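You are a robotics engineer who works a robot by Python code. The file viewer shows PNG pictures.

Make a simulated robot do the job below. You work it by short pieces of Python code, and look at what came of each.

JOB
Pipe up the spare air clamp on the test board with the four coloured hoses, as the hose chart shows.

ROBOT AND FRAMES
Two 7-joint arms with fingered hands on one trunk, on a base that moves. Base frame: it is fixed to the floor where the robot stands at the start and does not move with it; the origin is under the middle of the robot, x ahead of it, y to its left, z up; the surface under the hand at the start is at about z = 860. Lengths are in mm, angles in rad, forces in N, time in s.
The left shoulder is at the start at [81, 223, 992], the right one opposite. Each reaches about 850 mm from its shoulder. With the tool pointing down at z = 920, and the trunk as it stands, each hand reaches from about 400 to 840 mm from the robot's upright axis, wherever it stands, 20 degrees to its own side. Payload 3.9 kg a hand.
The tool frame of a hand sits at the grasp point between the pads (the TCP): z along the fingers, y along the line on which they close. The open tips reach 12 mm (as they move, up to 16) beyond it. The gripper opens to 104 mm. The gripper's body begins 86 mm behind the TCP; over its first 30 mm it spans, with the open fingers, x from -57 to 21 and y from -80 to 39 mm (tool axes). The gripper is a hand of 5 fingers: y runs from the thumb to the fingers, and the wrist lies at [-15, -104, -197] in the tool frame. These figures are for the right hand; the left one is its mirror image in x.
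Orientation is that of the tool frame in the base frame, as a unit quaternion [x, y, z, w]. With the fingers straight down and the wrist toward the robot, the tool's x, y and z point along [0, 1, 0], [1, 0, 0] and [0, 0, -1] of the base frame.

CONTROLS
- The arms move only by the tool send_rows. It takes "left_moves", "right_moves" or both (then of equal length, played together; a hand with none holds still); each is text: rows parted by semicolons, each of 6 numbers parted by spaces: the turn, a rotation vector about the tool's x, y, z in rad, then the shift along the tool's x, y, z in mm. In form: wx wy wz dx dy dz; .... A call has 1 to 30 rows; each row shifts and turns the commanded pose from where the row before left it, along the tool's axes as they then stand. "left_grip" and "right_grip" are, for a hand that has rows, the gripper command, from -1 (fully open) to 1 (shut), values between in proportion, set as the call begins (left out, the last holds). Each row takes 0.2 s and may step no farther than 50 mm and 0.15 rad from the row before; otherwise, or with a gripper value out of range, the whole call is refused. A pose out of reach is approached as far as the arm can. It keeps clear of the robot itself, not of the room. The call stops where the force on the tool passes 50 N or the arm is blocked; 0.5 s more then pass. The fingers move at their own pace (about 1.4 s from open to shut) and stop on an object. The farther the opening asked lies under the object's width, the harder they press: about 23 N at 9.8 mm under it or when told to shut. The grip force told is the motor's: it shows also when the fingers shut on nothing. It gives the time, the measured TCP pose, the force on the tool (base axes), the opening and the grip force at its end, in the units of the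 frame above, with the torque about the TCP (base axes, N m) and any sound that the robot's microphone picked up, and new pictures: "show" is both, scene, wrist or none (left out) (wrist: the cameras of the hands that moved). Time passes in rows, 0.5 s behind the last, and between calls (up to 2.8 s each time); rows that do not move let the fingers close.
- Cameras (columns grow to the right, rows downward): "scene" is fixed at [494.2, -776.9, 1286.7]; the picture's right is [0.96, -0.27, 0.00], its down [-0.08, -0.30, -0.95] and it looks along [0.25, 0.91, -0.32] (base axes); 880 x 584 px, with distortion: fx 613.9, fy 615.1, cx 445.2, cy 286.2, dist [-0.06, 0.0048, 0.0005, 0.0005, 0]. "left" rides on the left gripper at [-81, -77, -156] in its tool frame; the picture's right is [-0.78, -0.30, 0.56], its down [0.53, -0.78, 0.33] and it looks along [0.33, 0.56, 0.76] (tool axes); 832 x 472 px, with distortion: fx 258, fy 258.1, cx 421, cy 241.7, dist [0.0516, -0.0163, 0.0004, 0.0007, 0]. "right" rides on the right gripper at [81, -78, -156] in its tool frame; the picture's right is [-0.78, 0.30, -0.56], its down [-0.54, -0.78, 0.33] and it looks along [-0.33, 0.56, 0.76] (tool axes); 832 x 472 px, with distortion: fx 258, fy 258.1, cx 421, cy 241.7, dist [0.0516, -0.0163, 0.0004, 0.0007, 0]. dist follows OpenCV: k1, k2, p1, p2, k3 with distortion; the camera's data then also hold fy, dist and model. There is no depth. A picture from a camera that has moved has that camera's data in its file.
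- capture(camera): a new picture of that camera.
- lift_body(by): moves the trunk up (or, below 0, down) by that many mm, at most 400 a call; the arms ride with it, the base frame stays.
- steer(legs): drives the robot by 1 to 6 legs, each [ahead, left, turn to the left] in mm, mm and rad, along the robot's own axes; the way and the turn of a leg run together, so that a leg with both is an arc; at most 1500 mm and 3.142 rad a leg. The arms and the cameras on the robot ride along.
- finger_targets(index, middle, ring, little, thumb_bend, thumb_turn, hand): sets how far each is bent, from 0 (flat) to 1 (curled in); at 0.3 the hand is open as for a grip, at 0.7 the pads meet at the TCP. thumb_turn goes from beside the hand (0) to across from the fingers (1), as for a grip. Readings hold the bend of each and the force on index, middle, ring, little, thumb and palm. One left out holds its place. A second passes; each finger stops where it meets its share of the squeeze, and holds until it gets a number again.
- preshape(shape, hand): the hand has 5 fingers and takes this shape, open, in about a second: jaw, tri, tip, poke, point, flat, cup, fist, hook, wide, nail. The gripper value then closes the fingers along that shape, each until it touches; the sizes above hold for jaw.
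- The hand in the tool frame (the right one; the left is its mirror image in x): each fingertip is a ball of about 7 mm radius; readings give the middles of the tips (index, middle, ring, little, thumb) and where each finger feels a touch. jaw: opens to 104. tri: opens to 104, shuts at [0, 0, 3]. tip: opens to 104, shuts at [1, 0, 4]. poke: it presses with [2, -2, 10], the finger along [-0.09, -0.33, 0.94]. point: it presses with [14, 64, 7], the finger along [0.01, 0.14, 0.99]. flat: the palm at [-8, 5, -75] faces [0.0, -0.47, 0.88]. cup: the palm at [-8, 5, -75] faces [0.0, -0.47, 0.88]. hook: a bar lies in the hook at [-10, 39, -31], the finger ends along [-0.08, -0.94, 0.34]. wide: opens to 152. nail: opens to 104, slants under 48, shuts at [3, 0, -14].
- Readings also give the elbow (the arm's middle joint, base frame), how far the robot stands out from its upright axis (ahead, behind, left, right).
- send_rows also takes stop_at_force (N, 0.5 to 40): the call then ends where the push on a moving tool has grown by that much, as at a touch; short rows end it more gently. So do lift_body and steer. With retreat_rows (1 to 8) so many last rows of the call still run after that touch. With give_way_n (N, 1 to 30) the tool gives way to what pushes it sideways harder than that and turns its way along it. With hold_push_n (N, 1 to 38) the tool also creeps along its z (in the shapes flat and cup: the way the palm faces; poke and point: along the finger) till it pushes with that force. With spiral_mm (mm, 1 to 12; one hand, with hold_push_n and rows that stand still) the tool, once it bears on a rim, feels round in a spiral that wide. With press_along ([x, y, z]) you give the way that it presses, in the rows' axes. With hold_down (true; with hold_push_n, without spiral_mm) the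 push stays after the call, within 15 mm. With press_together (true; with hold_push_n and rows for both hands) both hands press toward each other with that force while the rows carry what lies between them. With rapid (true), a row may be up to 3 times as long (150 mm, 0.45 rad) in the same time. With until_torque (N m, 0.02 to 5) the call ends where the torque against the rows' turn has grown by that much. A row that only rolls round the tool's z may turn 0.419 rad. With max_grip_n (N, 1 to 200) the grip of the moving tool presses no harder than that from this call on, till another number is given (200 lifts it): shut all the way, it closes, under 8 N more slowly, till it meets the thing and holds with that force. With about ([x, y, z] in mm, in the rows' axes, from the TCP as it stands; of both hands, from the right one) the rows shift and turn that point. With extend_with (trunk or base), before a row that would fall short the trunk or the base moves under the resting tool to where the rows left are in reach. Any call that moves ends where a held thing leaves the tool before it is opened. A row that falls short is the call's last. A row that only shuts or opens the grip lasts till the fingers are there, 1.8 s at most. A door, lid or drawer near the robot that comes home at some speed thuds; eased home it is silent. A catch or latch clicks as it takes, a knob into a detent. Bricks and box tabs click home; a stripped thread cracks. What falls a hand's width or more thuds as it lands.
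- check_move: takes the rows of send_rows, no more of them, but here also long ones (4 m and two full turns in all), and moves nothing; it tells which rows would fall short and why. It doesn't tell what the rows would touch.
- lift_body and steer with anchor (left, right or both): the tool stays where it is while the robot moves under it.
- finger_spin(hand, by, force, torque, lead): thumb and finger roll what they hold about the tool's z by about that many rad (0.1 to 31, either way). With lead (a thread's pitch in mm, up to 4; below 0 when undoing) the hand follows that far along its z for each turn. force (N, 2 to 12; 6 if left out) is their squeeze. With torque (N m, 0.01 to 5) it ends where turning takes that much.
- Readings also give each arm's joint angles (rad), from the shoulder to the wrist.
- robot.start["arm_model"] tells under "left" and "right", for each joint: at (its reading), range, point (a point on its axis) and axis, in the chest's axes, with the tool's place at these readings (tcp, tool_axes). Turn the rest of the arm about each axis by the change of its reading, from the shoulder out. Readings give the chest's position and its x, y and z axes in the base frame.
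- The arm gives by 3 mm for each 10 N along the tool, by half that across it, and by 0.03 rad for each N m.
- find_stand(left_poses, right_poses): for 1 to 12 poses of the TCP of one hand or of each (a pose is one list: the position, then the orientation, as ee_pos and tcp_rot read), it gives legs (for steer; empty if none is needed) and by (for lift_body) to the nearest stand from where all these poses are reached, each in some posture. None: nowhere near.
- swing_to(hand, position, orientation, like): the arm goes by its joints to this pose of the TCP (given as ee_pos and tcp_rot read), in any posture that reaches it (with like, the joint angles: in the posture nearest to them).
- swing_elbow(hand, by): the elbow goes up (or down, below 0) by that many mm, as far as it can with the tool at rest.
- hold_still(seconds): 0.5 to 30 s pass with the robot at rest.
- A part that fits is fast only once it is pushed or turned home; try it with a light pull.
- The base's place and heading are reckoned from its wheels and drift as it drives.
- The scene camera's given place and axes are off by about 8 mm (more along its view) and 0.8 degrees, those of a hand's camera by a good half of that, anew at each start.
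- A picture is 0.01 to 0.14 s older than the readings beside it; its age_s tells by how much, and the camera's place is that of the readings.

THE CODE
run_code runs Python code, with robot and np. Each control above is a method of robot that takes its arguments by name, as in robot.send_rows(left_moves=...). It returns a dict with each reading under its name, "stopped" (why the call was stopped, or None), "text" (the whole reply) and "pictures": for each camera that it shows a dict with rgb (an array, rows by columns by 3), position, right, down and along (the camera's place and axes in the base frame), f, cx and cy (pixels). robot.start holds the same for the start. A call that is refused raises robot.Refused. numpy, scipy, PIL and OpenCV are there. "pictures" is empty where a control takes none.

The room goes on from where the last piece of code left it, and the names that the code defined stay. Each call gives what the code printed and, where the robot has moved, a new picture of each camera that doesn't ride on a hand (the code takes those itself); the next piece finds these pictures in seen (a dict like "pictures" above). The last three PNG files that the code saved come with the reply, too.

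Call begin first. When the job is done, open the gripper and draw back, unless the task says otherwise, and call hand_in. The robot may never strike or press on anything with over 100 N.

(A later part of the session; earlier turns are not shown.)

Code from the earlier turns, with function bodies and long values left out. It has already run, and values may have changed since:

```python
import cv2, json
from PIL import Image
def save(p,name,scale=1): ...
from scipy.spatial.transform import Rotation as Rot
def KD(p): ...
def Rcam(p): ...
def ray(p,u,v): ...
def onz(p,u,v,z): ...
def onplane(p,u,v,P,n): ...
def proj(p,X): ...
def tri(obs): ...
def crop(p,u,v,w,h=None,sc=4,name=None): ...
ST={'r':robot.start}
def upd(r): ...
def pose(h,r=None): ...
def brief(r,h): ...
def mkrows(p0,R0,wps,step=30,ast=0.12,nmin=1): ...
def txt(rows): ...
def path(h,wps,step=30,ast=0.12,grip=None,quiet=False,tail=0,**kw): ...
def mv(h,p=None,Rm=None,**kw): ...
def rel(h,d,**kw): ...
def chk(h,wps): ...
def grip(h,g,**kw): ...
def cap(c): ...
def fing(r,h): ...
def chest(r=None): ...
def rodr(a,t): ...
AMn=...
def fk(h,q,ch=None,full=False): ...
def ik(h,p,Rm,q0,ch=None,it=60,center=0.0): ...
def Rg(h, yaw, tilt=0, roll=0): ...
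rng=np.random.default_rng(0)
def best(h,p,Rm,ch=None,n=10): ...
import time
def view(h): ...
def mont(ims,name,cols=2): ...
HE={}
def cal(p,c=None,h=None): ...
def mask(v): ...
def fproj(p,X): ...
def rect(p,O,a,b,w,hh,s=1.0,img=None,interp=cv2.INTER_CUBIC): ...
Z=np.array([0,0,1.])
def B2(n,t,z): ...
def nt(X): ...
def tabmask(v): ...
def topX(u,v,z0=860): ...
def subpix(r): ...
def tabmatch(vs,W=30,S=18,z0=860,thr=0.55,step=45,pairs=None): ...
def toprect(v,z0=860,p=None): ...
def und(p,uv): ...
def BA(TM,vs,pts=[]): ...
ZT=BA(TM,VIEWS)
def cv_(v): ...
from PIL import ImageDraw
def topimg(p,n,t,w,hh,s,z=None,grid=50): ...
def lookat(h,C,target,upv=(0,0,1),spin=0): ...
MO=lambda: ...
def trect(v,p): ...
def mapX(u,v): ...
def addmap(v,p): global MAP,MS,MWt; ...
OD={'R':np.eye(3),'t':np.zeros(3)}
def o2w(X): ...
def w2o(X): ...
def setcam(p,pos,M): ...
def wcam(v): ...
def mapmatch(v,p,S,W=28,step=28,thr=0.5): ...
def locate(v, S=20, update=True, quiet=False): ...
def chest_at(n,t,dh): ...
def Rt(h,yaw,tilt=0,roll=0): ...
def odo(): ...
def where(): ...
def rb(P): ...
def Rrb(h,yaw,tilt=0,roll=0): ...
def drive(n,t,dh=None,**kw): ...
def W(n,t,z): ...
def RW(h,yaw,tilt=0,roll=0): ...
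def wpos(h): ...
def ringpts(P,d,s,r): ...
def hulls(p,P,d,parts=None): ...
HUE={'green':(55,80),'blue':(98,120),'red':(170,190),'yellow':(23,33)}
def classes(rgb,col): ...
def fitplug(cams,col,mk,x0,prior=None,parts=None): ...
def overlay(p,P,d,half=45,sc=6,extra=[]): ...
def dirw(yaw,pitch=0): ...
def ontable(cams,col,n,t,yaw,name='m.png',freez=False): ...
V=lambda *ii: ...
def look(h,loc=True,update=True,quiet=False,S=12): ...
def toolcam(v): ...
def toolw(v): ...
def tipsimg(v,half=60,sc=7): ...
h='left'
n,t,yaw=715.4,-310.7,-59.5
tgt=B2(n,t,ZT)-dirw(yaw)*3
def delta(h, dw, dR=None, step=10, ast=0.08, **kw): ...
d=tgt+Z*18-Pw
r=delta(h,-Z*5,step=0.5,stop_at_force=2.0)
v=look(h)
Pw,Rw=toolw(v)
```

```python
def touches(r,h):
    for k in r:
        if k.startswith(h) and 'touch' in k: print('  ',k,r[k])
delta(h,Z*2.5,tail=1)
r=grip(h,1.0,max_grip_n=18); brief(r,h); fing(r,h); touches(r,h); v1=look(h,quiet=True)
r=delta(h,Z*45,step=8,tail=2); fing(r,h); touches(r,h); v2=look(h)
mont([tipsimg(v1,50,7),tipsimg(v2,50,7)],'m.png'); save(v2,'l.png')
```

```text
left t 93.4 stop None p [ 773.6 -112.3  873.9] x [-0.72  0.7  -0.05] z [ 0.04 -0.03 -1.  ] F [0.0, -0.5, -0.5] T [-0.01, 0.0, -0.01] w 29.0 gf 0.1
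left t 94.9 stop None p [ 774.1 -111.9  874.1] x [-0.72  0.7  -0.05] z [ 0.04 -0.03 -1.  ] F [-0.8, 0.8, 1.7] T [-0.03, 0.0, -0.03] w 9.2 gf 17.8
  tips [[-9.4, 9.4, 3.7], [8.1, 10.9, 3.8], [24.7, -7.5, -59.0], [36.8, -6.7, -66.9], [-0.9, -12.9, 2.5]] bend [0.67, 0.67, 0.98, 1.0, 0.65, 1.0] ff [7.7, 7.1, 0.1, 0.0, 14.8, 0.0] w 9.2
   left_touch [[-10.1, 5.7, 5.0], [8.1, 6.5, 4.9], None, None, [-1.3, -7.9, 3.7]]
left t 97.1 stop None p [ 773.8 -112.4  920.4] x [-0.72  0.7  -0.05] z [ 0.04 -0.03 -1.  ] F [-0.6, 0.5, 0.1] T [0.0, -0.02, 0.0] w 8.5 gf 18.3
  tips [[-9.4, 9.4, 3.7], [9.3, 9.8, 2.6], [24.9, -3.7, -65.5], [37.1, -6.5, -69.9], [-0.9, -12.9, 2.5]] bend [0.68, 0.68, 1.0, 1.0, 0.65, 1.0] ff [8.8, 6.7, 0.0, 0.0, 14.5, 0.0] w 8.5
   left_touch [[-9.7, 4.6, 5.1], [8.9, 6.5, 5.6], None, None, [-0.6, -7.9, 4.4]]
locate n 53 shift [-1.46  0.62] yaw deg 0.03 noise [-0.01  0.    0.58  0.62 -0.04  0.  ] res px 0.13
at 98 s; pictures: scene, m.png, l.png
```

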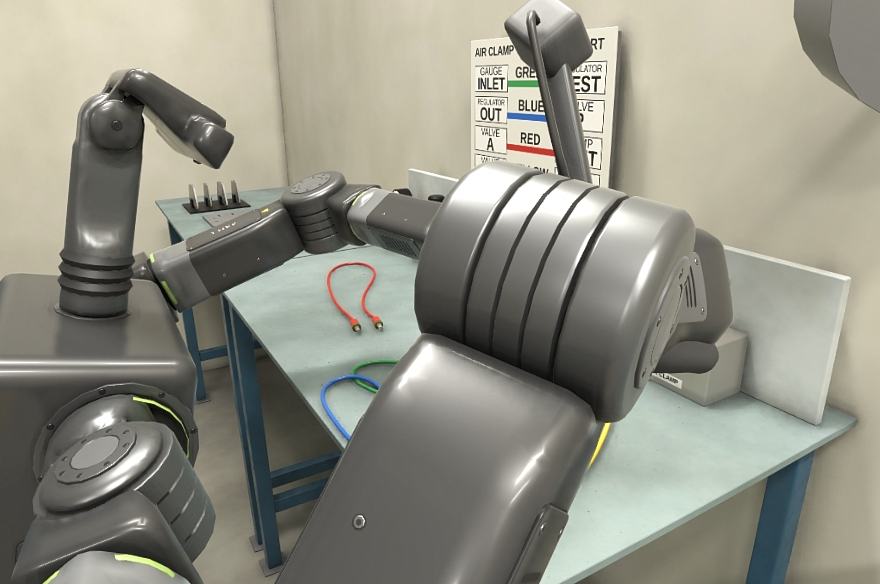

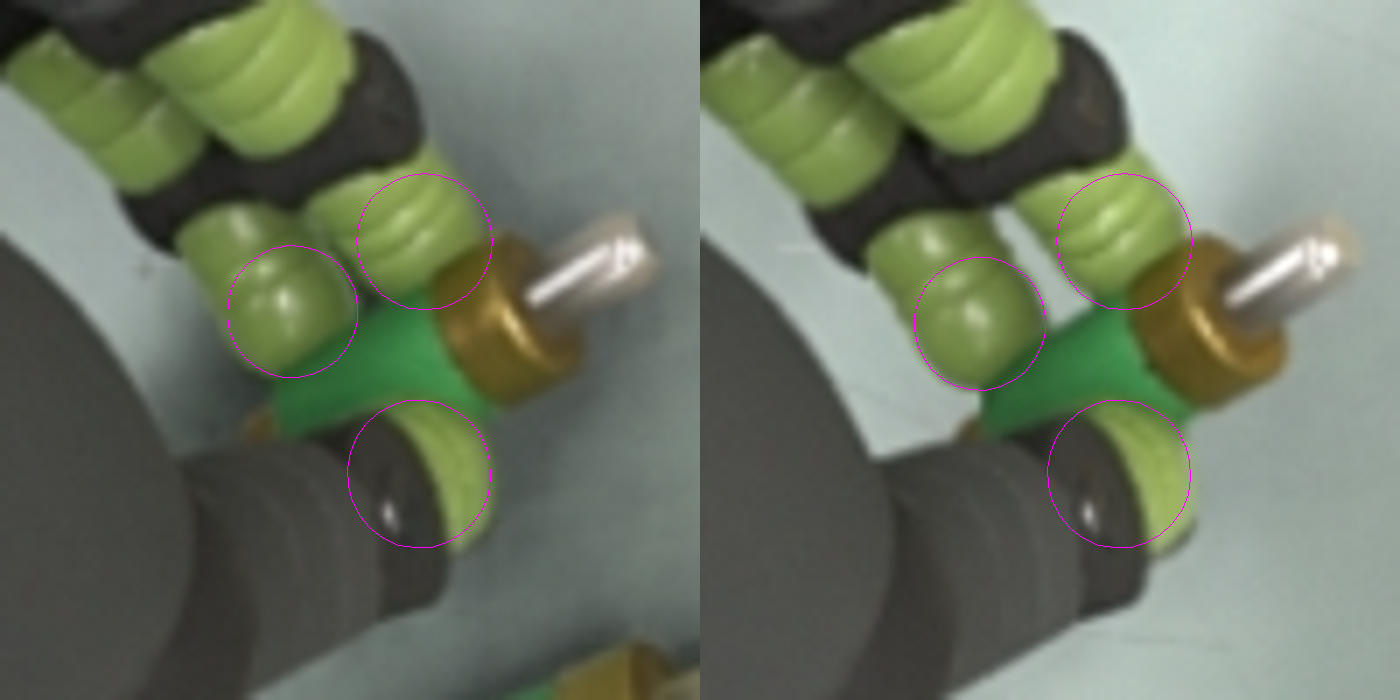

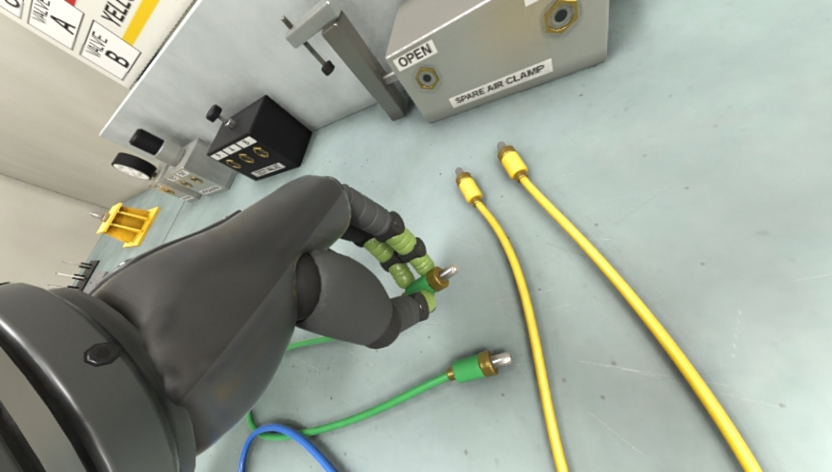

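```python
wps=[(W(770,-220,ZT+110),RW(h,-40,5)),(W(795,-50,ZT+110),RW(h,-15,10)),(W(795,100,ZT+110),RW(h,-5,10))]
chk(h,wps)
r=path(h,wps,step=15,ast=0.05,tail=1); fing(r,h); print(r['left_joint angles'])
v=look(h); v2=look('right',update=False); mont([v,v2],'m.png')
```

```text
every row is in reach
left fingertips at the last pose, as now bent (base frame): [[752.0, 315.0, 970.0], [735.0, 312.0, 966.0], [710.0, 293.0, 1033.0], [698.0, 289.0, 1034.0], [748.0, 291.0, 970.0]]
left t 107.5 stop stopped in row 29 (left hand): the held thing left the tool; the commanded pose is now the measured one p [755.1 262.9 972.7] x [-0.98 -0.12 -0.17] z [ 0.16  0.02 -0.99] F [0.5, 1.0, -0.7] T [-0.01, 0.0, 0.01] w 0.0 gf 4.9
   heard thud
  tips [[-9.1, 4.5, 4.5], [8.5, 3.3, 3.8], [24.8, -7.3, -55.9], [36.0, -8.1, -60.8], [0.3, -6.3, 2.9]] bend [0.7, 0.71, 0.95, 0.96, 0.7, 1.0] ff [0.1, 0.0, 0.1, 0.1, 0.0, 0.0] w 0.0
[2.36, 0.524, -1.934, 1.34, 1.405, -1.833, 2.124]
locate n 95 shift [-0.92 -0.43] yaw deg -0.03 noise [-0.   -0.    0.43  0.01  0.05 -0.  ] res px 0.11
locate n 89 shift [0.74 0.61] yaw deg -0.02 noise [ 1.45  1.2  -0.54 -0.62 -0.22 -0.3 ] res px 0.11
at 110 s; pictures: scene, m.png
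```

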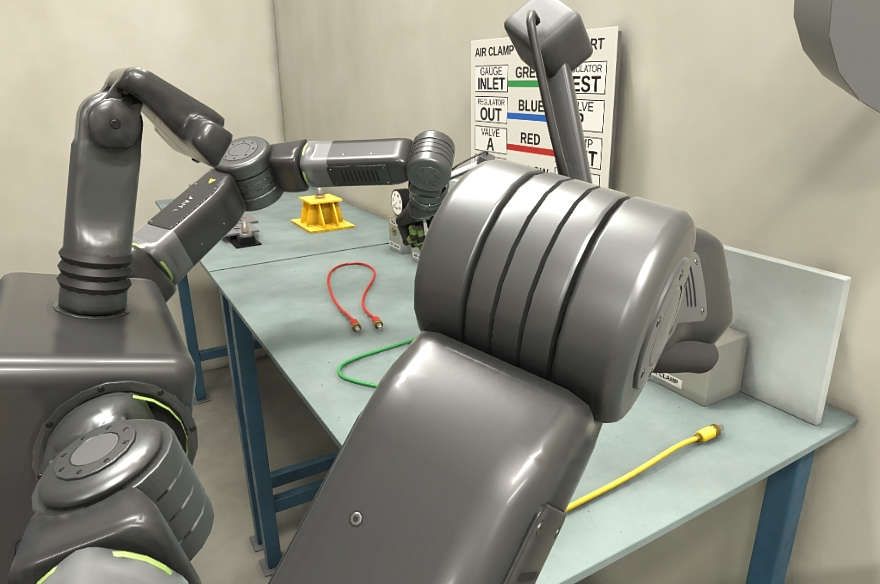

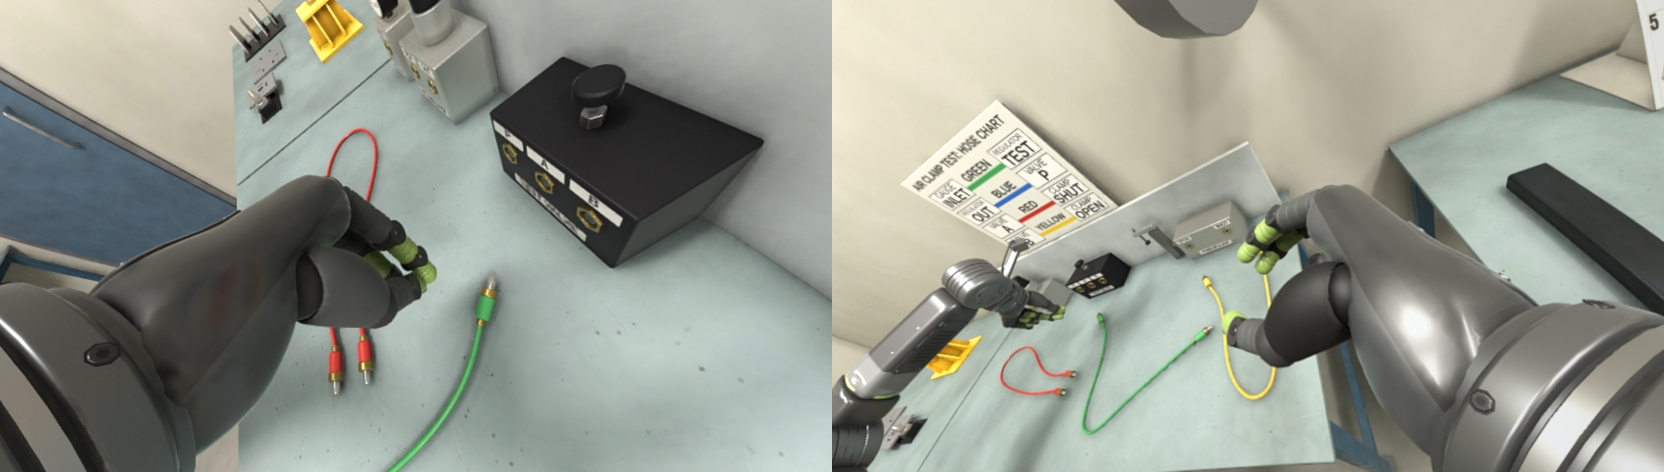

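```python
print(r['text'][:400])
r=mv('left',W(560,100,1050),RW('left',-90,0),grip=0.35,tail=1); v=look('left'); 
r=mv('right',W(480,-480,1080),RW('right',90,0),tail=1); v2=look('right',update=False)
save(v,'l.png',1.3);save(v2,'r.png',1.3)
```

```text
time: 107.5
left_ee_pos: [755.1, 262.9, 972.7]
left_tcp_rot: [-0.063, 0.995, 0.005, 0.083]
left_force: [0.5, 1.0, -0.7]
left_wrist_torque: [-0.01, 0.0, 0.01]
left_gripper_width: 0.0
left_grip_force: 4.9
left_shape: tri
left_bend: [0.7, 0.71, 0.95, 0.96, 0.7, 1.0]
left_finger forces: [0.1, 0.0, 0.1, 0.1, 0.0, 0.0]
left_fingertips: [[-9.1, 4.5, 4.5], [8.5, 3.3, 3.8], [24.8, -7.3, -55.9], [36.0, -8.1
left t 116.8 stop None p [ 518.4  242.6 1049.8] x [-0.27  0.96 -0.  ] z [ 0.01  0.   -1.  ] F [-0.1, -0.1, -0.1] T [-0.02, -0.04, -0.01] w 34.6 gf 0.1
locate n 194 shift [ 2.1 -1. ] yaw deg 0.02 noise [ 0.01 -0.    0.16  0.23 -0.24  0.  ] res px 0.05
right t 120.6 stop None p [ 594.6 -337.1 1078.1] x [-0.26  0.96 -0.  ] z [-0. -0. -1.] F [-0.5, -0.1, -0.2] T [0.01, -0.02, 0.03] w 36.3 gf 0.1
locate n 127 shift [0.56 0.13] yaw deg -0.03 noise [ 1.09  0.25  0.03 -0.62 -0.03 -0.49] res px 0.07
at 121 s; pictures: scene, l.png, r.png
```

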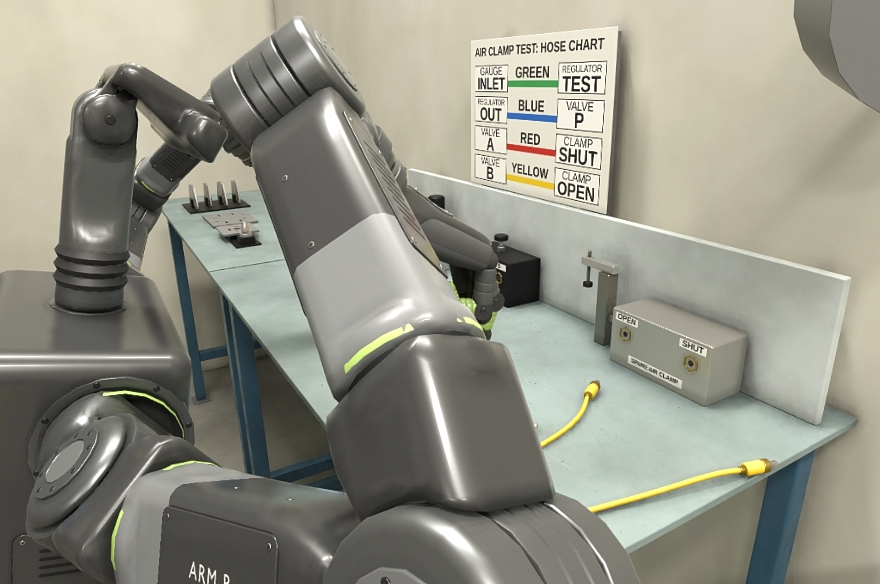

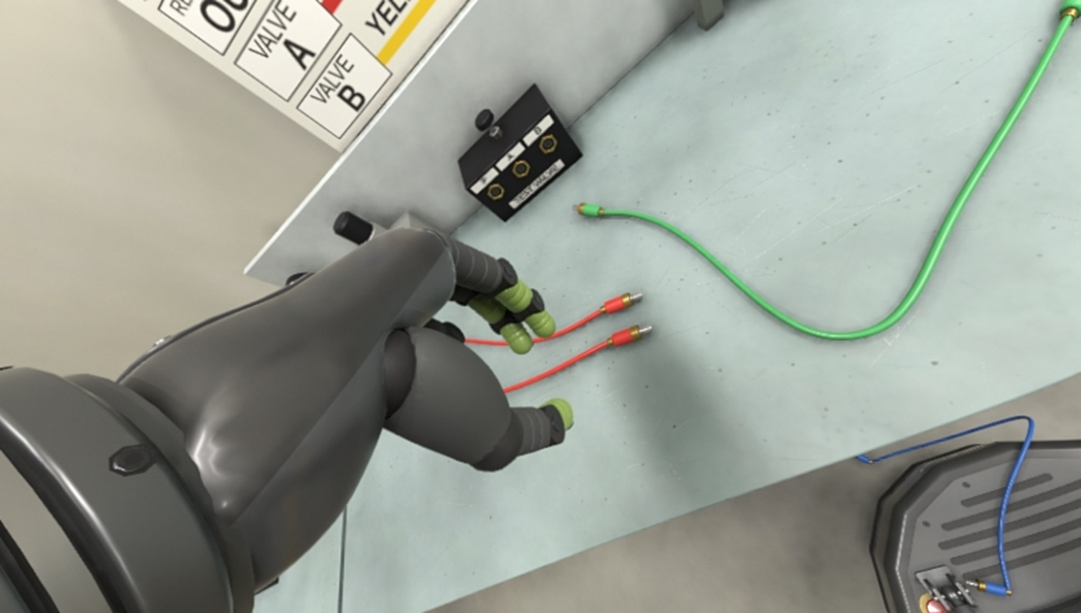

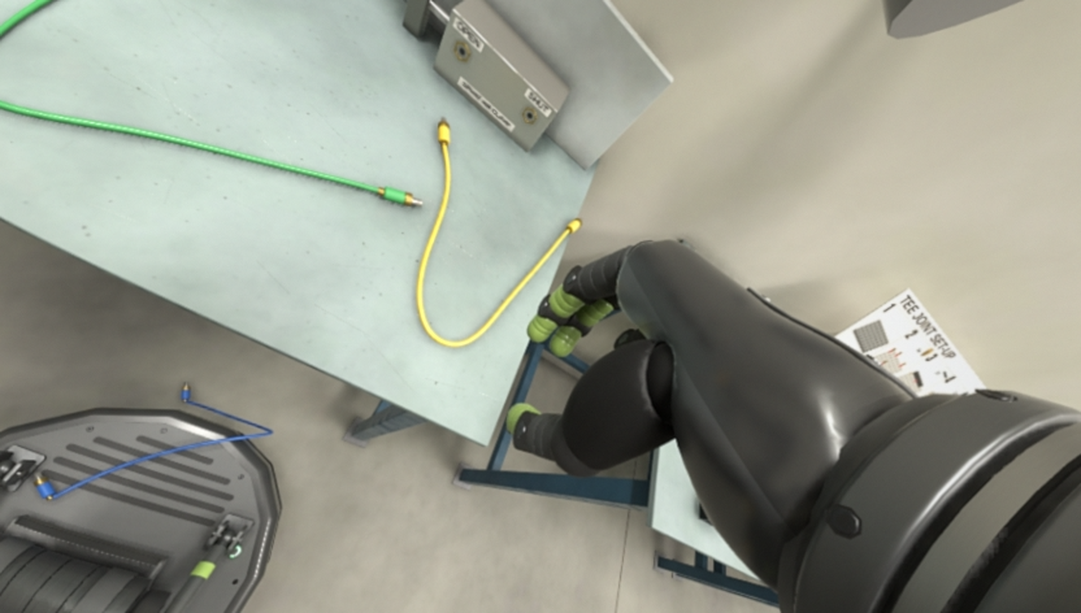

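```python
def hosemask(rgb,col):
    hsv=cv2.cvtColor(rgb,cv2.COLOR_RGB2HSV).astype(int);H,S,V_=hsv[...,0],hsv[...,1],hsv[...,2]; lo,hi=HUE[col]
    if col=='yellow': lo,hi=21,31
    Hh=np.where(H<lo-40,H+180,H); return (Hh>=lo)&(Hh<=hi)&(S>110)&(V_>70)
def hosepts(v,col,z=None):
    p=v['w']; m=hosemask(v['rgb'],col); vv,uu=np.nonzero(m); d=und(p,np.c_[uu,vv])@Rcam(p).T; z=ZT+3 if z is None else z
    return nt(p['position']+d*((z-p['position'][2])/d[:,2])[:,None])
v3=dict(cap('right')); v3['h']='right'; v3['w']=dict(v2['w']); v3['w']['rgb']=v3['rgb']
A_,B_=hosepts(v2,'yellow'),hosepts(v3,'yellow')
A_=A_[(A_[:,1]>-700)&(A_[:,1]<-250)&(A_[:,0]>480)&(A_[:,0]<920)];B_=B_[(B_[:,1]>-700)&(B_[:,1]<-250)&(B_[:,0]>480)&(B_[:,0]<920)]
print(len(A_),len(B_),'min t',np.percentile(A_[:,1],0.5),np.percentile(B_[:,1],0.5) if len(B_) else None)
if len(B_)>200:
    moved=abs(np.percentile(A_[:,1],0.5)-np.percentile(B_[:,1],0.5))>2 or abs(len(A_)-len(B_))>0.05*len(A_)
    k=B_[:,0]<np.percentile(B_[:,0],0.3)+7; apex=B_[k].mean(0); print('apex',apex,'moved',moved)
    if moved:
        r=path('right',[(W(apex[0],apex[1],ZT+30),RW('right',90,0))],step=45,grip=0.3)
        r=delta('right',-Z*22,step=4,stop_at_force=3)
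        r=grip('right',1.0,max_grip_n=15); brief(r,'right'); fing(r,'right')
v4=look('right',update=False); mont([v3,v4],'m.png')
```

```text
859 915 min t -563.5661957723793 -563.4756247390362
apex [ 558.45 -447.35  865.82] moved True
right t 122.3 stop None p [ 662.1 -286.2  894.3] x [-0.26  0.96 -0.  ] z [-0.   -0.01 -1.  ] F [-0.1, 0.0, 0.3] T [-0.02, 0.04, -0.03] w 36.3 gf 0.1
right t 122.7 stop None p [ 662.2 -286.4  893.6] x [-0.26  0.96 -0.  ] z [-0.   -0.01 -1.  ] F [-0.2, 0.2, -0.3] T [-0.01, 0.01, 0.03] w 36.3 gf 0.0
right t 124.9 stop None p [ 662.2 -286.5  893.7] x [-0.26  0.96 -0.  ] z [-0.   -0.01 -1.  ] F [0.5, 0.0, 0.3] T [-0.02, 0.0, 0.0] w 0.0 gf 13.4
  tips [[9.0, 3.1, 4.1], [-8.9, 2.6, 4.5], [-24.8, -8.2, -54.9], [-35.7, -8.2, -62.1], [0.2, -7.1, 3.1]] bend [0.71, 0.71, 0.95, 0.96, 0.7, 1.0] ff [0.0, 0.0, 0.0, 0.0, 0.1, 0.0] w 0.0
locate n 50 shift [ 0.26 -0.03] yaw deg -0.04 noise [ 0.52 -0.06 -0.03 -0.31 -0.07 -0.54] res px 0.11
at 126 s; pictures: scene, m.png
```

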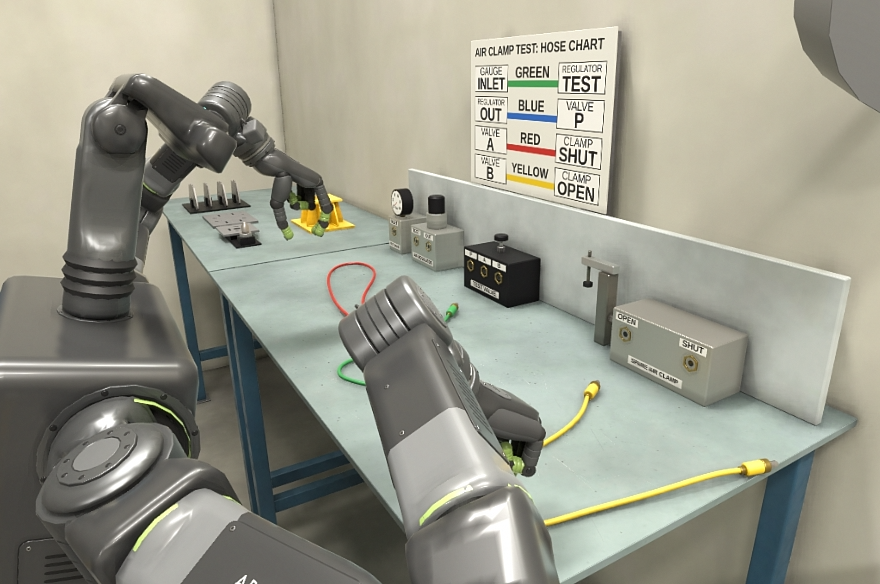

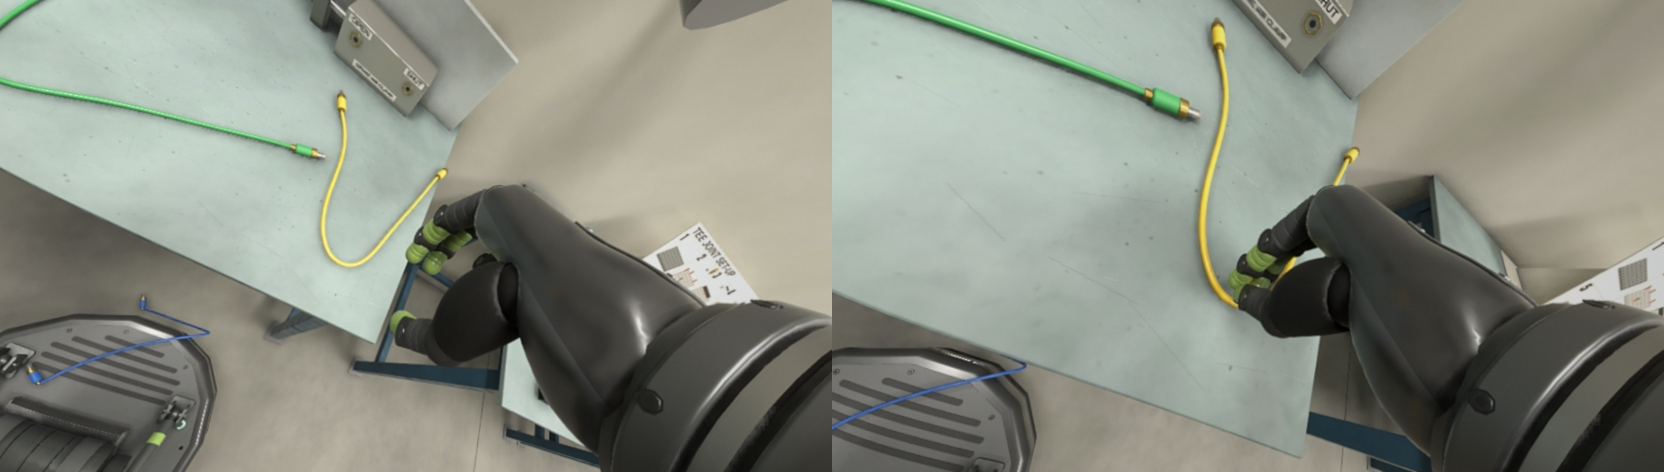

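```python
def extra(r):
    import re
    skip=('time','left_','right_','trunk','robot x','stands','chest','left joints','right joints')
    return [l for l in r['text'].split('\n') if not l.startswith(skip)]
_brief=brief
def brief(r,h):
    p,Rm=pose(h,r)
    print(h,'t',r['time'],'w-pos',nt(o2w(p)).round(1),'F(ntz)',nt(OD['R']@np.array(r[h+'_force'])).round(1),'w',r[h+'_gripper_width'],'gf',r[h+'_grip_force'],extra(r) or '')
print(ST['r']['right_joint angles'],ST['r']['right_elbow'],ST['r']['chest position'])
chk('right',[(pose('right')[0]-Z*20,None)])
sc=cap('scene')
mont([crop(v2,110,345,230,130,5),crop(v,740,385,230,180,5)],'m.png',1)
crop(sc,750,470,120,80,6,'m2.png')
pl,pr=v['w'],v2['w']
for n_,l_,r_ in (('plugA collar',(975,585),(42,479)),('plugA rear',(1006,592),(48,495)),('plugB rear',(868,460),(187,400)),('bend',(1032,422),(272,432))):
    X,e=tri([(pl,l_[0]/1.3,l_[1]/1.3),(pr,r_[0]/1.3,r_[1]/1.3)]); p_,a_=odo(); print(n_,nt(X),e,'robot',rodr(Z,-a_)@(w2o(X)-p_))
```

```text
[2.087, 1.241, -1.379, 2.51, -1.775, 1.574, -1.883] [552.9, -624.3, 1029.3] [259.9, -158.2, 1001.3]
right hand would fall short: row 1 (row 1: joint 4 at its end (1 is at the shoulder); short by 16.0 mm and 0.0 rad; the last pose is in reach with the trunk moved by -50.0 mm; with extend_with the robot looks for a place from which the rows are in reach)
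right fingertips at the last pose, as now bent (base frame): [[661.0, -278.0, 871.0], [665.0, -294.0, 872.0], [660.0, -311.0, 937.0], [664.0, -323.0, 943.0], [657.0, -286.0, 873.0]]
plugA collar [262.91 -95.7  254.74] [1.7, 1.7] robot [ 97.81 121.3  254.74]
plugA rear [ 248.77 -122.43  269.19] [1.2, 1.2] robot [ 83.5   94.66 269.19]
plugB rear [ 453.02 -115.07    4.63] [0.4, 0.4] robot [287.79 100.75   4.63]
bend [ 438.56 -327.14  224.59] [5.8, 5.8] robot [ 272.02 -111.22  224.59]
at 126 s; pictures: scene, m.png, m2.png
```

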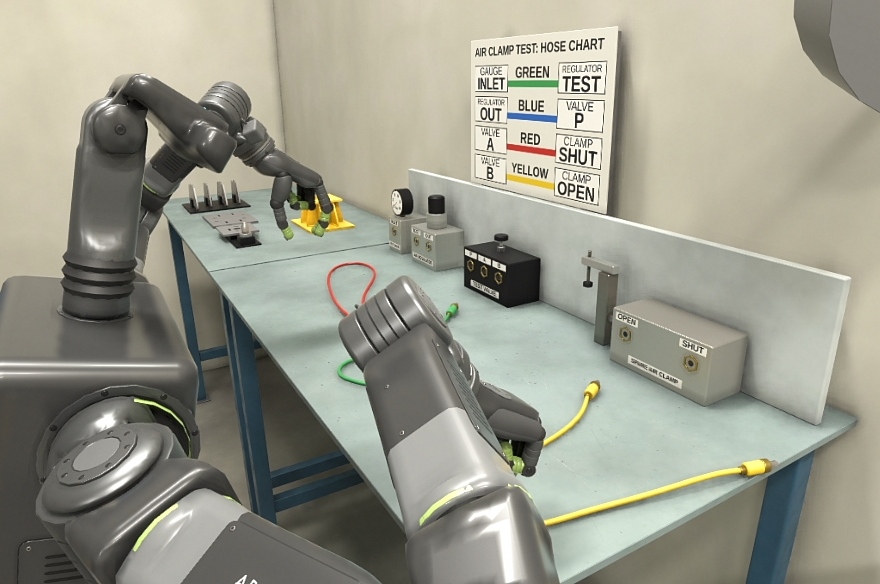

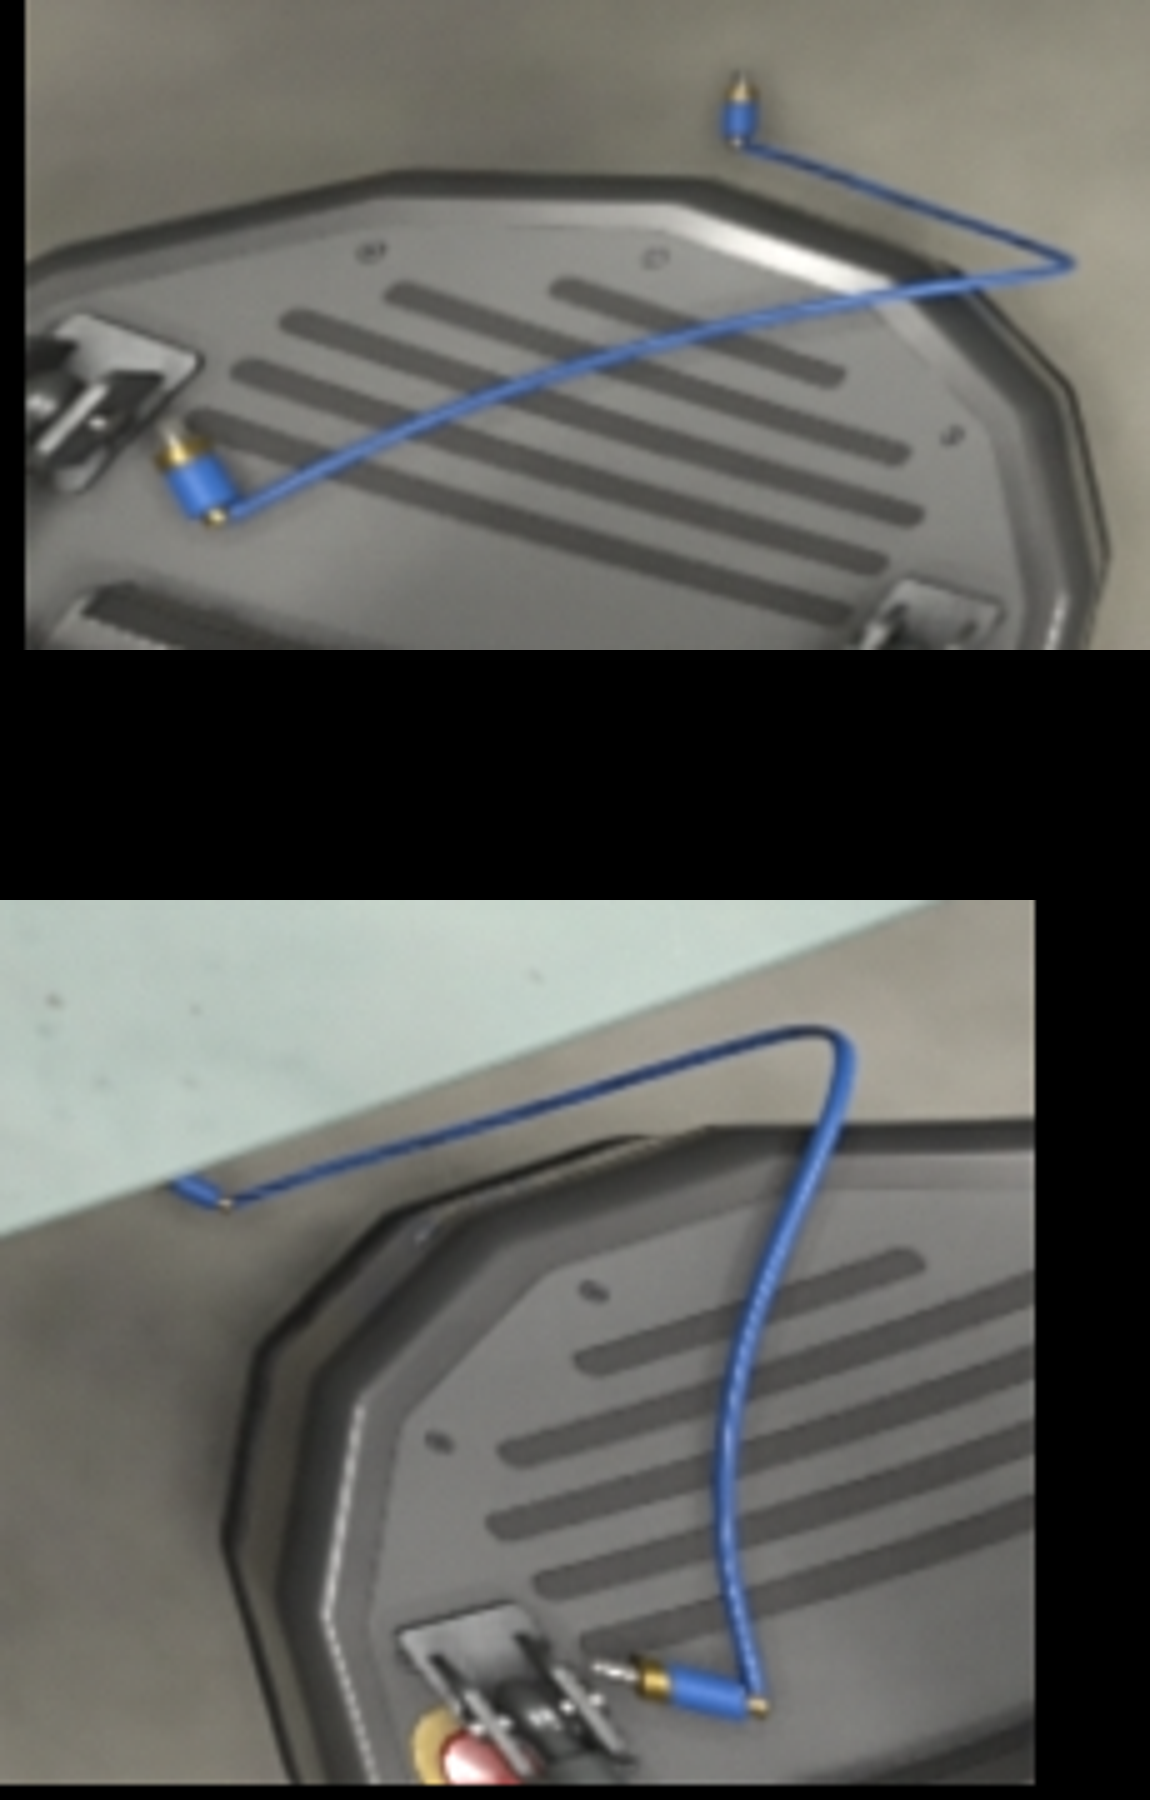

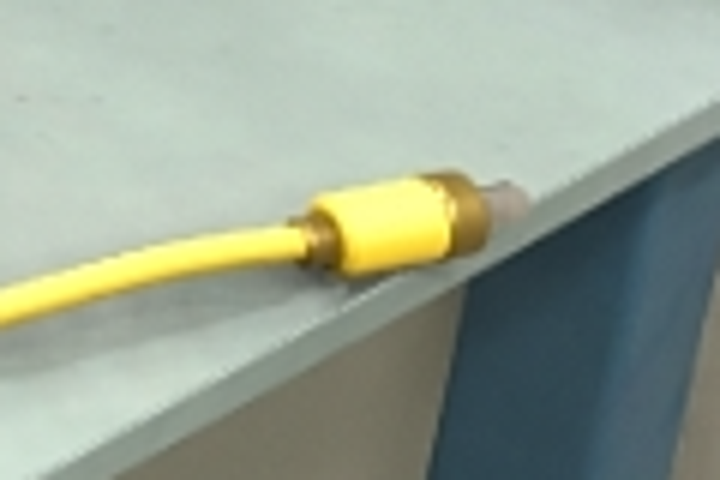

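```python
mv('right',W(580,-450,1000),RW('right',85,0),grip=0.35)
def P7(p,Rm): return [float(x) for x in p]+[float(x) for x in Rot.from_matrix(Rm).as_quat()]
def fs(h,p,Rm):
    r=robot.find_stand(**{h+'_poses':[P7(p,Rm)]}); return r['text'].replace('\n',' ')
for z in (400,330,290,272,262):
    print(z,[fs('left',rb((90,108,z)),Rrb('left',yaw,0)) for yaw in (62,-118)])
for P in ((275,-115,228),(200,-40,262),(150,30,262)):
    print(P,[fs(h_,rb(P),Rrb(h_,yaw,0)) for h_,yaw in (('right',135),('right',90),('left',-50))])
for P in ((300,110,11),(250,330,11),(130,380,11)):
    print(P,[fs('left',rb(P),Rrb('left',yaw,0,ro)) for yaw,ro in ((-90,0),(-90,30),(-90,-30))])
```

```text
right t 127.1 w-pos [ 579.  -450.  1000.3] F(ntz) [-0.4  0.7 -1.2] w 33.5 gf 0.1 
400 ['legs: [] by: 0.0', 'legs: [] by: 0.0']
330 ['legs: [] by: 0.0', 'legs: [] by: 0.0']
290 ['legs: [] by: -100.0', 'legs: [] by: -100.0']
272 ['legs: [] by: -100.0', 'legs: [] by: -100.0']
262 ['legs: [[0.0, -150.0, 0.0]] by: -100.0', 'legs: [[-150.0, -75.0, 0.0]] by: -100.0']
(275, -115, 228) ['legs: [] by: -100.0', 'legs: [[-75.0, 0.0, 0.0]] by: -100.0', 'legs: [[-75.0, -225.0, 0.0]] by: -100.0']
(200, -40, 262) ['legs: [[-75.0, 75.0, 0.0]] by: -100.0', 'legs: [[-75.0, 75.0, 0.0]] by: -100.0', 'legs: [[-150.0, -75.0, 0.0]] by: -100.0']
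(150, 30, 262) ['legs: [[-150.0, 0.0, 0.0]] by: -100.0', 'legs: [[-150.0, 0.0, 0.0]] by: -100.0', 'legs: [[-150.0, 0.0, 0.0]] by: -100.0']
(300, 110, 11) ['legs: None by: None', 'legs: None by: None', 'legs: None by: None']
(250, 330, 11) ['legs: None by: None', 'legs: None by: None', 'legs: None by: None']
(130, 380, 11) ['legs: None by: None', 'legs: None by: None', 'legs: None by: None']
at 127 s; pictures: scene
```

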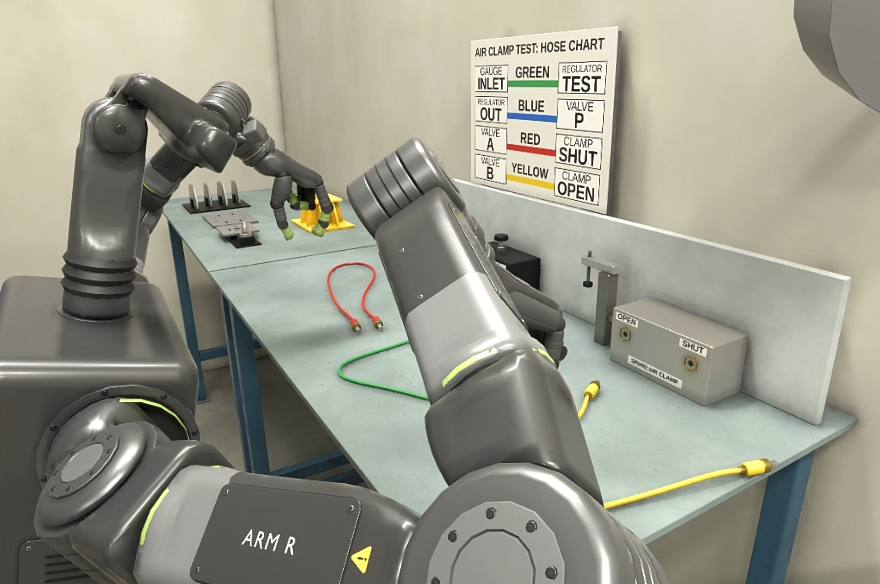

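```python
def torb(X):
    p_,a_=odo(); return (np.array(X,float)-p_)@rodr(Z,a_)
def bodypts(h,q,ch=None):
    P,Q,pts,_=fk(h,q,ch,True); sg=1 if h=='right' else -1; out=[]
    for a_,b_,r_ in ((pts[1],pts[3],62),(pts[3],pts[5],58),(pts[5],pts[6],55),(pts[6],P+Q@np.array([-15*sg,-30,-100]),48),(P+Q@np.array([-15*sg,-20,-90]),P+Q@np.array([-15*sg,45,-50]),38),(P+Q@np.array([-10*sg,0,-40]),P,25),(pts[6],P+Q@np.array([95*sg,-85,-170]),28)):
        for s in np.linspace(0,1,6): out.append(np.r_[a_+(b_-a_)*s,r_])
    return np.array(out)
BOX=[((476,-565,845),(1070,1800,863)),((500,-530,0),(555,-475,850)),((500,525,0),(555,700,850)),((476,-2500,845),(1070,-840,1000)),((500,-920,0),(555,-860,850)),((1005,-545,860),(1020,570,1045)),((1065,-3000,0),(1200,3000,2500)),((720,-800,1230),(1050,-530,1500)),((222,-914,1246),(302,-834,1326))]
def clear(h,q,ch=None):
    b=bodypts(h,q,ch); X=nt((b[:,:3]@OD['R'].T)+OD['t']); best=(1e9,)
    for k,(lo,hi) in enumerate(BOX):
        d=np.linalg.norm(np.maximum(np.maximum(np.array(lo)-X,X-np.array(hi)),0),axis=1)-b[:,3]; i=d.argmin()
        if d[i]<best[0]: best=(round(float(d[i])),k,int(i//6))
    return best
def jq(h): return np.array(ST['r'][h+'_joint angles'])
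def jpath(h,qa,qb,ch=None): return min(clear(h,qa+(qb-qa)*s,ch) for s in np.linspace(0,1,15))
h='right'; print(jq(h),clear(h,jq(h)))
c0,C0=chest(); a_=odo()[1]
ch_low=(rb((105,0,900)),rodr(Z,a_)@rodr([0,1,0],0.44))
for lab,P,Rm,ch in (('grasp',rb((275,-115,228)),Rrb(h,135),ch_low),('obs',rb((230,-230,420)),Rrb(h,120),None)):
    o=best(h,P,Rm,ch,n=30); seenq=[]
    for m,q,pts in o:
        if any(np.abs(q-s).max()<0.5 for s in seenq): continue
        seenq.append(q); print(lab,'%.2f'%m,q,'elbow',torb(pts[3]).round(),'wrist',torb(pts[5]).round(),clear(h,q,ch))
```

```text
[ 2.29  1.08 -1.26  2.25 -1.55  1.79 -1.91] (99, 3, 0)
grasp 0.90 [ 0.06  0.52 -0.75  1.61  0.04 -0.34  0.09] elbow [  46. -375.  608.] wrist [ 212. -200.  425.] (73, 1, 2)
grasp 0.90 [ 0.26  0.65 -1.08  1.61 -0.36 -0.38  0.74] elbow [ 101. -408.  615.] wrist [ 212. -200.  425.] (73, 1, 2)
grasp 0.77 [-0.06  0.37 -0.5   1.61  0.38 -0.39 -0.47] elbow [   7. -333.  604.] wrist [ 212. -200.  425.] (73, 1, 2)
grasp 0.39 [ 0.7   0.71 -1.72  1.61  2.48  0.58 -1.7 ] elbow [ 204. -422.  631.] wrist [ 212. -199.  425.] (65, 1, 1)
grasp 0.38 [-0.17 -0.02 -0.05  1.61 -2.46  0.63  1.89] elbow [ -32. -216.  604.] wrist [ 212. -200.  425.] (73, 1, 2)
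obs 0.57 [-0.3   0.88 -0.6   1.95 -0.15 -0.41  0.66] elbow [ -23. -470.  797.] wrist [ 147. -295.  617.] (30, 1, 4)
obs 0.57 [ 0.15  1.08 -1.21  1.95 -0.57 -0.54  1.36] elbow [  65. -505.  820.] wrist [ 147. -295.  617.] (30, 1, 4)
obs 0.57 [-0.5   0.34 -0.03  1.95  0.64 -0.59 -0.62] elbow [-121. -334.  753.] wrist [ 147. -295.  617.] (30, 1, 4)
obs 0.40 [ 0.48  1.1  -1.62  1.95  2.47  0.64 -1.54] elbow [ 112. -509.  830.] wrist [ 147. -295.  617.] (30, 1, 4)
obs 0.39 [-0.47 -0.01  0.24  1.95 -2.4   0.84  2.07] elbow [-125. -226.  733.] wrist [ 147. -295.  617.] (30, 1, 4)
at 127 s; pictures: none, as the robot has not moved
```

```python
def selfclear(h,q,ch=None):
    b=bodypts(h,q,ch)[4:]; X=torb(b[:,:3]); best=1e9
    for lo,hi in (((-440,-110,250),(60,110,900)),((-120,-160,800),(170,160,1120)),((0,-70,1120),(290,70,1370)),((-330,-300,0),(285,300,255))):
        best=min(best,(np.linalg.norm(np.maximum(np.maximum(np.array(lo)-X,X-np.array(hi)),0),axis=1)-b[:,3]).min())
    return best
def segok(h,qa,qb,ch=None,n=12):
    c=1e9;s=1e9;ext=0;dev=0;Pa=fk(h,qa,ch)[0];Pb=fk(h,qb,ch)[0];sink=0
    for u in np.linspace(0,1,n):
        q=qa+(qb-qa)*u;c=min(c,clear(h,q,ch)[0]);s=min(s,selfclear(h,q,ch));P=fk(h,q,ch)[0];ext=max(ext,abs(torb(P)[1]))
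        w=np.clip((P-Pa)@(Pb-Pa)/((Pb-Pa)@(Pb-Pa)+1e-9),0,1);dev=max(dev,np.linalg.norm(P-Pa-w*(Pb-Pa)));sink=max(sink,min(Pa[2],Pb[2])-P[2])
    return c,s,ext,dev,sink
def viasearch(h,qa,qg,ch=None,tries=400,sd=0.6,want=70):
    rg=AMn[h]['rg'];bestv=None
    def score(v):
        S=[segok(h,a_,b_,ch,8) for a_,b_ in zip([qa]+v,v+[qg])]
        return min(min(s[0] for s in S),want)+0.7*min(min(s[1] for s in S),40)-0.15*max(0,max(s[2] for s in S)-750)-sum(np.linalg.norm(b_-a_) for a_,b_ in zip([qa]+v,v+[qg]))*3,S
    cur=[qa+(qg-qa)/3,qa+(qg-qa)*2/3];cs=score(cur)
    for i in range(tries):
        v=[np.clip(c+rng.normal(0,sd*rng.choice([0.2,0.5,1]),7)*(rng.random(7)<0.5),rg[:,0]+0.15,rg[:,1]-0.15) for c in cur]; s=score(v)
        if s[0]>cs[0]: cur,cs=v,s
    return cur,cs
qg,e,m,pts=ik(h,rb((170,-260,450)),Rrb(h,120),[0.15,1.0,-1.2,1.9,-0.5,-0.5,1.3]); print(qg,e,m,clear(h,qg),selfclear(h,qg))
t0=time.time(); via,cs=viasearch(h,jq(h),qg); print(time.time()-t0,via,np.round(cs[1]))
for q in via: P,Q,pts,_=fk(h,q,None,True); print(torb(P).round(),torb(pts[3]).round())
```

```text
[-0.16  1.21 -1.05  2.06 -0.85 -0.55  1.57] 2.424110867395829e-08 0.45231633471360766 (78, 1, 4) 82.22846105645186
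17.4622163772583 [array([ 1.97,  1.23, -1.44,  1.97, -1.71,  1.11, -1.03]), array([ 0.47,  2.33, -0.36,  1.99, -0.57, -0.18, -2.04])] [[ 29.  49. 252.  24.   0.]
 [ 11. 202. 445.  82.   6.]
 [  6.  82. 493. 197.   0.]]
[ 569. -252.  936.] [ 201. -528. 1014.]
[ 556. -423. 1102.] [  46. -469. 1211.]
at 127 s; pictures: none, as the robot has not moved
```

```python
def okq(h,q,ch,cm,sm):
    b=bodypts(h,q,ch); X=nt((b[:,:3]@OD['R'].T)+OD['t'])
    d=np.linalg.norm(np.maximum(np.maximum(BL[:,None]-X,X-BH[:,None]),0),axis=2)-b[:,3]
    if d.min()<cm: return False
    Y=torb(b[4:,:3]); d=np.linalg.norm(np.maximum(np.maximum(SL[:,None]-Y,Y-SH[:,None]),0),axis=2)-b[4:,3]
    return d.min()>=sm and np.abs(Y[:,1]).max()<900 and Y[:,0].min()>-400 and Y[:,2].min()>300
BL=np.array([b[0] for b in BOX],float);BH=np.array([b[1] for b in BOX],float)
SB=(((-440,-110,250),(60,110,900)),((-120,-160,800),(170,160,1120)),((0,-70,1120),(290,70,1370)),((-330,-300,0),(285,300,255)))
SL=np.array([b[0] for b in SB],float);SH=np.array([b[1] for b in SB],float)
def edge(h,a_,b_,ch,cm,sm,res=0.08):
    n=int(np.abs(b_-a_).max()/res)+2; return all(okq(h,a_+(b_-a_)*u,ch,cm,sm) for u in np.linspace(0,1,n)[1:])
def rrt(h,qa,qg,cm=55,sm=25,tmax=40,ch=None):
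    ch=ch or chest(); rg=AMn[h]['rg'];lo,hi=rg[:,0]+0.15,rg[:,1]-0.15; t0=time.time()
    lo=np.maximum(lo,np.minimum(qa,qg)-1.2);hi=np.minimum(hi,np.maximum(qa,qg)+1.2);w=np.array([1,1,.8,.8,.3,.4,.2])
    Tr=[[(qa,-1)],[(qg,-1)]];k=0;pth=None
    def ext(tr,q):
        i=int(np.argmin([np.linalg.norm((n[0]-q)*w) for n in tr])) if len(tr)<50 else int(np.argmin(np.linalg.norm((np.array([n[0] for n in tr])-q)*w,axis=1)))
        while True:
            a_=tr[i][0];d=q-a_;L_=np.abs(d).max();b_=q if L_<0.3 else a_+d*0.3/L_
            if not edge(h,a_,b_,ch,cm,sm,0.1): return i,False
            tr.append((b_,i));i=len(tr)-1
            if L_<0.3: return i,True
    while time.time()-t0<tmax:
        i,_=ext(Tr[k],rng.uniform(lo,hi)); j,ok=ext(Tr[1-k],Tr[k][i][0])
        if ok:
            def back(tr,i):
                o=[]
                while i>=0:o.append(tr[i][0]);i=tr[i][1]
                return o
            A_,B_=back(Tr[k],i),back(Tr[1-k],j); pth=A_[::-1]+B_[1:]
            if k==1: pth=pth[::-1]
            break
        k=1-k
    if pth is None: return None
    for it in range(120):
        if len(pth)<3: break
        i,j=sorted(rng.choice(len(pth)-1,2,replace=False)); a_=pth[i]+(pth[i+1]-pth[i])*rng.random(); b_=pth[j]+(pth[j+1]-pth[j])*rng.random()
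        if edge(h,a_,b_,ch,cm,sm): pth=pth[:i+1]+[a_,b_]+pth[j+1:]
    out=[pth[0]];i=0
    while i<len(pth)-1:
        j=len(pth)-1
        while j>i+1 and not edge(h,pth[i],pth[j],ch,cm-5,sm-5): j-=1
        out.append(pth[j]);i=j
    return out
t0=time.time();PT=rrt(h,jq(h),qg);print(time.time()-t0)
if PT:
  for a_,b_ in zip(PT,PT[1:]):
    P,Q,pts,_=fk(h,b_,None,True); print(b_,torb(P).round(),torb(pts[3]).round(),np.round(segok(h,a_,b_)))
```

```text
2.8496620655059814
[ 1.81  1.64 -0.76  2.23 -1.18  0.63  0.16] [ 436. -272. 1217.] [  66. -553. 1007.] [ 92.  49. 272.  60.   0.]
[ 0.92  1.98 -0.97  2.12 -1.74  0.18 -0.94] [ 487. -434.  885.] [  13. -533. 1088.] [ 61. 192. 434.  52.   0.]
[ 0.46  1.83 -1.31  2.11 -1.83  0.27 -0.4 ] [ 268. -423.  586.] [  67. -548. 1056.] [ 54. 250. 435.  39.   0.]
[-0.16  1.23 -1.1   2.06 -0.86 -0.54  1.56] [ 144. -259.  448.] [  33. -528.  872.] [ 55.  86. 423.  41.   0.]
[-0.16  1.21 -1.05  2.06 -0.85 -0.55  1.57] [ 170. -260.  450.] [  32. -526.  868.] [ 78.  82. 260.   0.   0.]
at 127 s; pictures: none, as the robot has not moved
```

```python
BOX.append(((476,-2500,0),(1070,-475,863))); BL=np.array([b[0] for b in BOX],float);BH=np.array([b[1] for b in BOX],float)
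qg,e,m,pts=ik(h,rb((150,-280,460)),Rrb(h,120),qg); print(qg,clear(h,qg))
cands=[]
for i in range(4):
    PT=rrt(h,jq(h),qg,cm=65,tmax=15)
    if PT: cands.append((sum(np.linalg.norm(b_-a_) for a_,b_ in zip(PT,PT[1:])),PT))
cands.sort(key=lambda c:c[0]); PT=cands[0][1]; print([c[0] for c in cands])
for a_,b_ in zip(PT,PT[1:]):
    P,Q,pts,_=fk(h,b_,None,True); print(b_,torb(P).round(),torb(pts[3]).round(),np.round(segok(h,a_,b_)))
```

```text
[-0.26  1.28 -1.02  2.07 -1.01 -0.56  1.73] (74, 9, 4)
[np.float64(13.102078533762402), np.float64(13.23036638382077), np.float64(13.428859868757955), np.float64(14.390609353057993)]
[ 2.8   1.72 -0.36  2.27 -0.98  0.58 -0.97] [ -86. -221. 1339.] [  36. -551.  967.] [ 99.  49. 236. 148.   0.]
[ 2.06  2.13 -0.41  1.   -0.66  0.4  -0.75] [-153. -830. 1374.] [ -90. -508.  970.] [ 79. 149. 830. 107.   0.]
[ 2.2   2.32 -1.54  1.29 -1.44  1.36 -0.39] [ 145. -811.  812.] [-119. -478.  914.] [ 84. 206. 880. 141.   0.]
[ 1.45  2.22 -1.71  1.44 -0.74  1.11 -1.74] [ 199. -671.  770.] [ -96. -498. 1056.] [ 79. 206. 811.  26.   0.]
[ 0.76  1.89 -1.87  1.59  0.07  0.94  1.65] [ 113. -497.  622.] [  29. -543. 1063.] [ 68. 221. 671.  52.   0.]
[-0.26  1.28 -1.02  2.07 -1.01 -0.56  1.73] [ 150. -280.  460.] [  31. -535.  891.] [ 74. 102. 497.  80.  15.]
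at 127 s; pictures: none, as the robot has not moved
```

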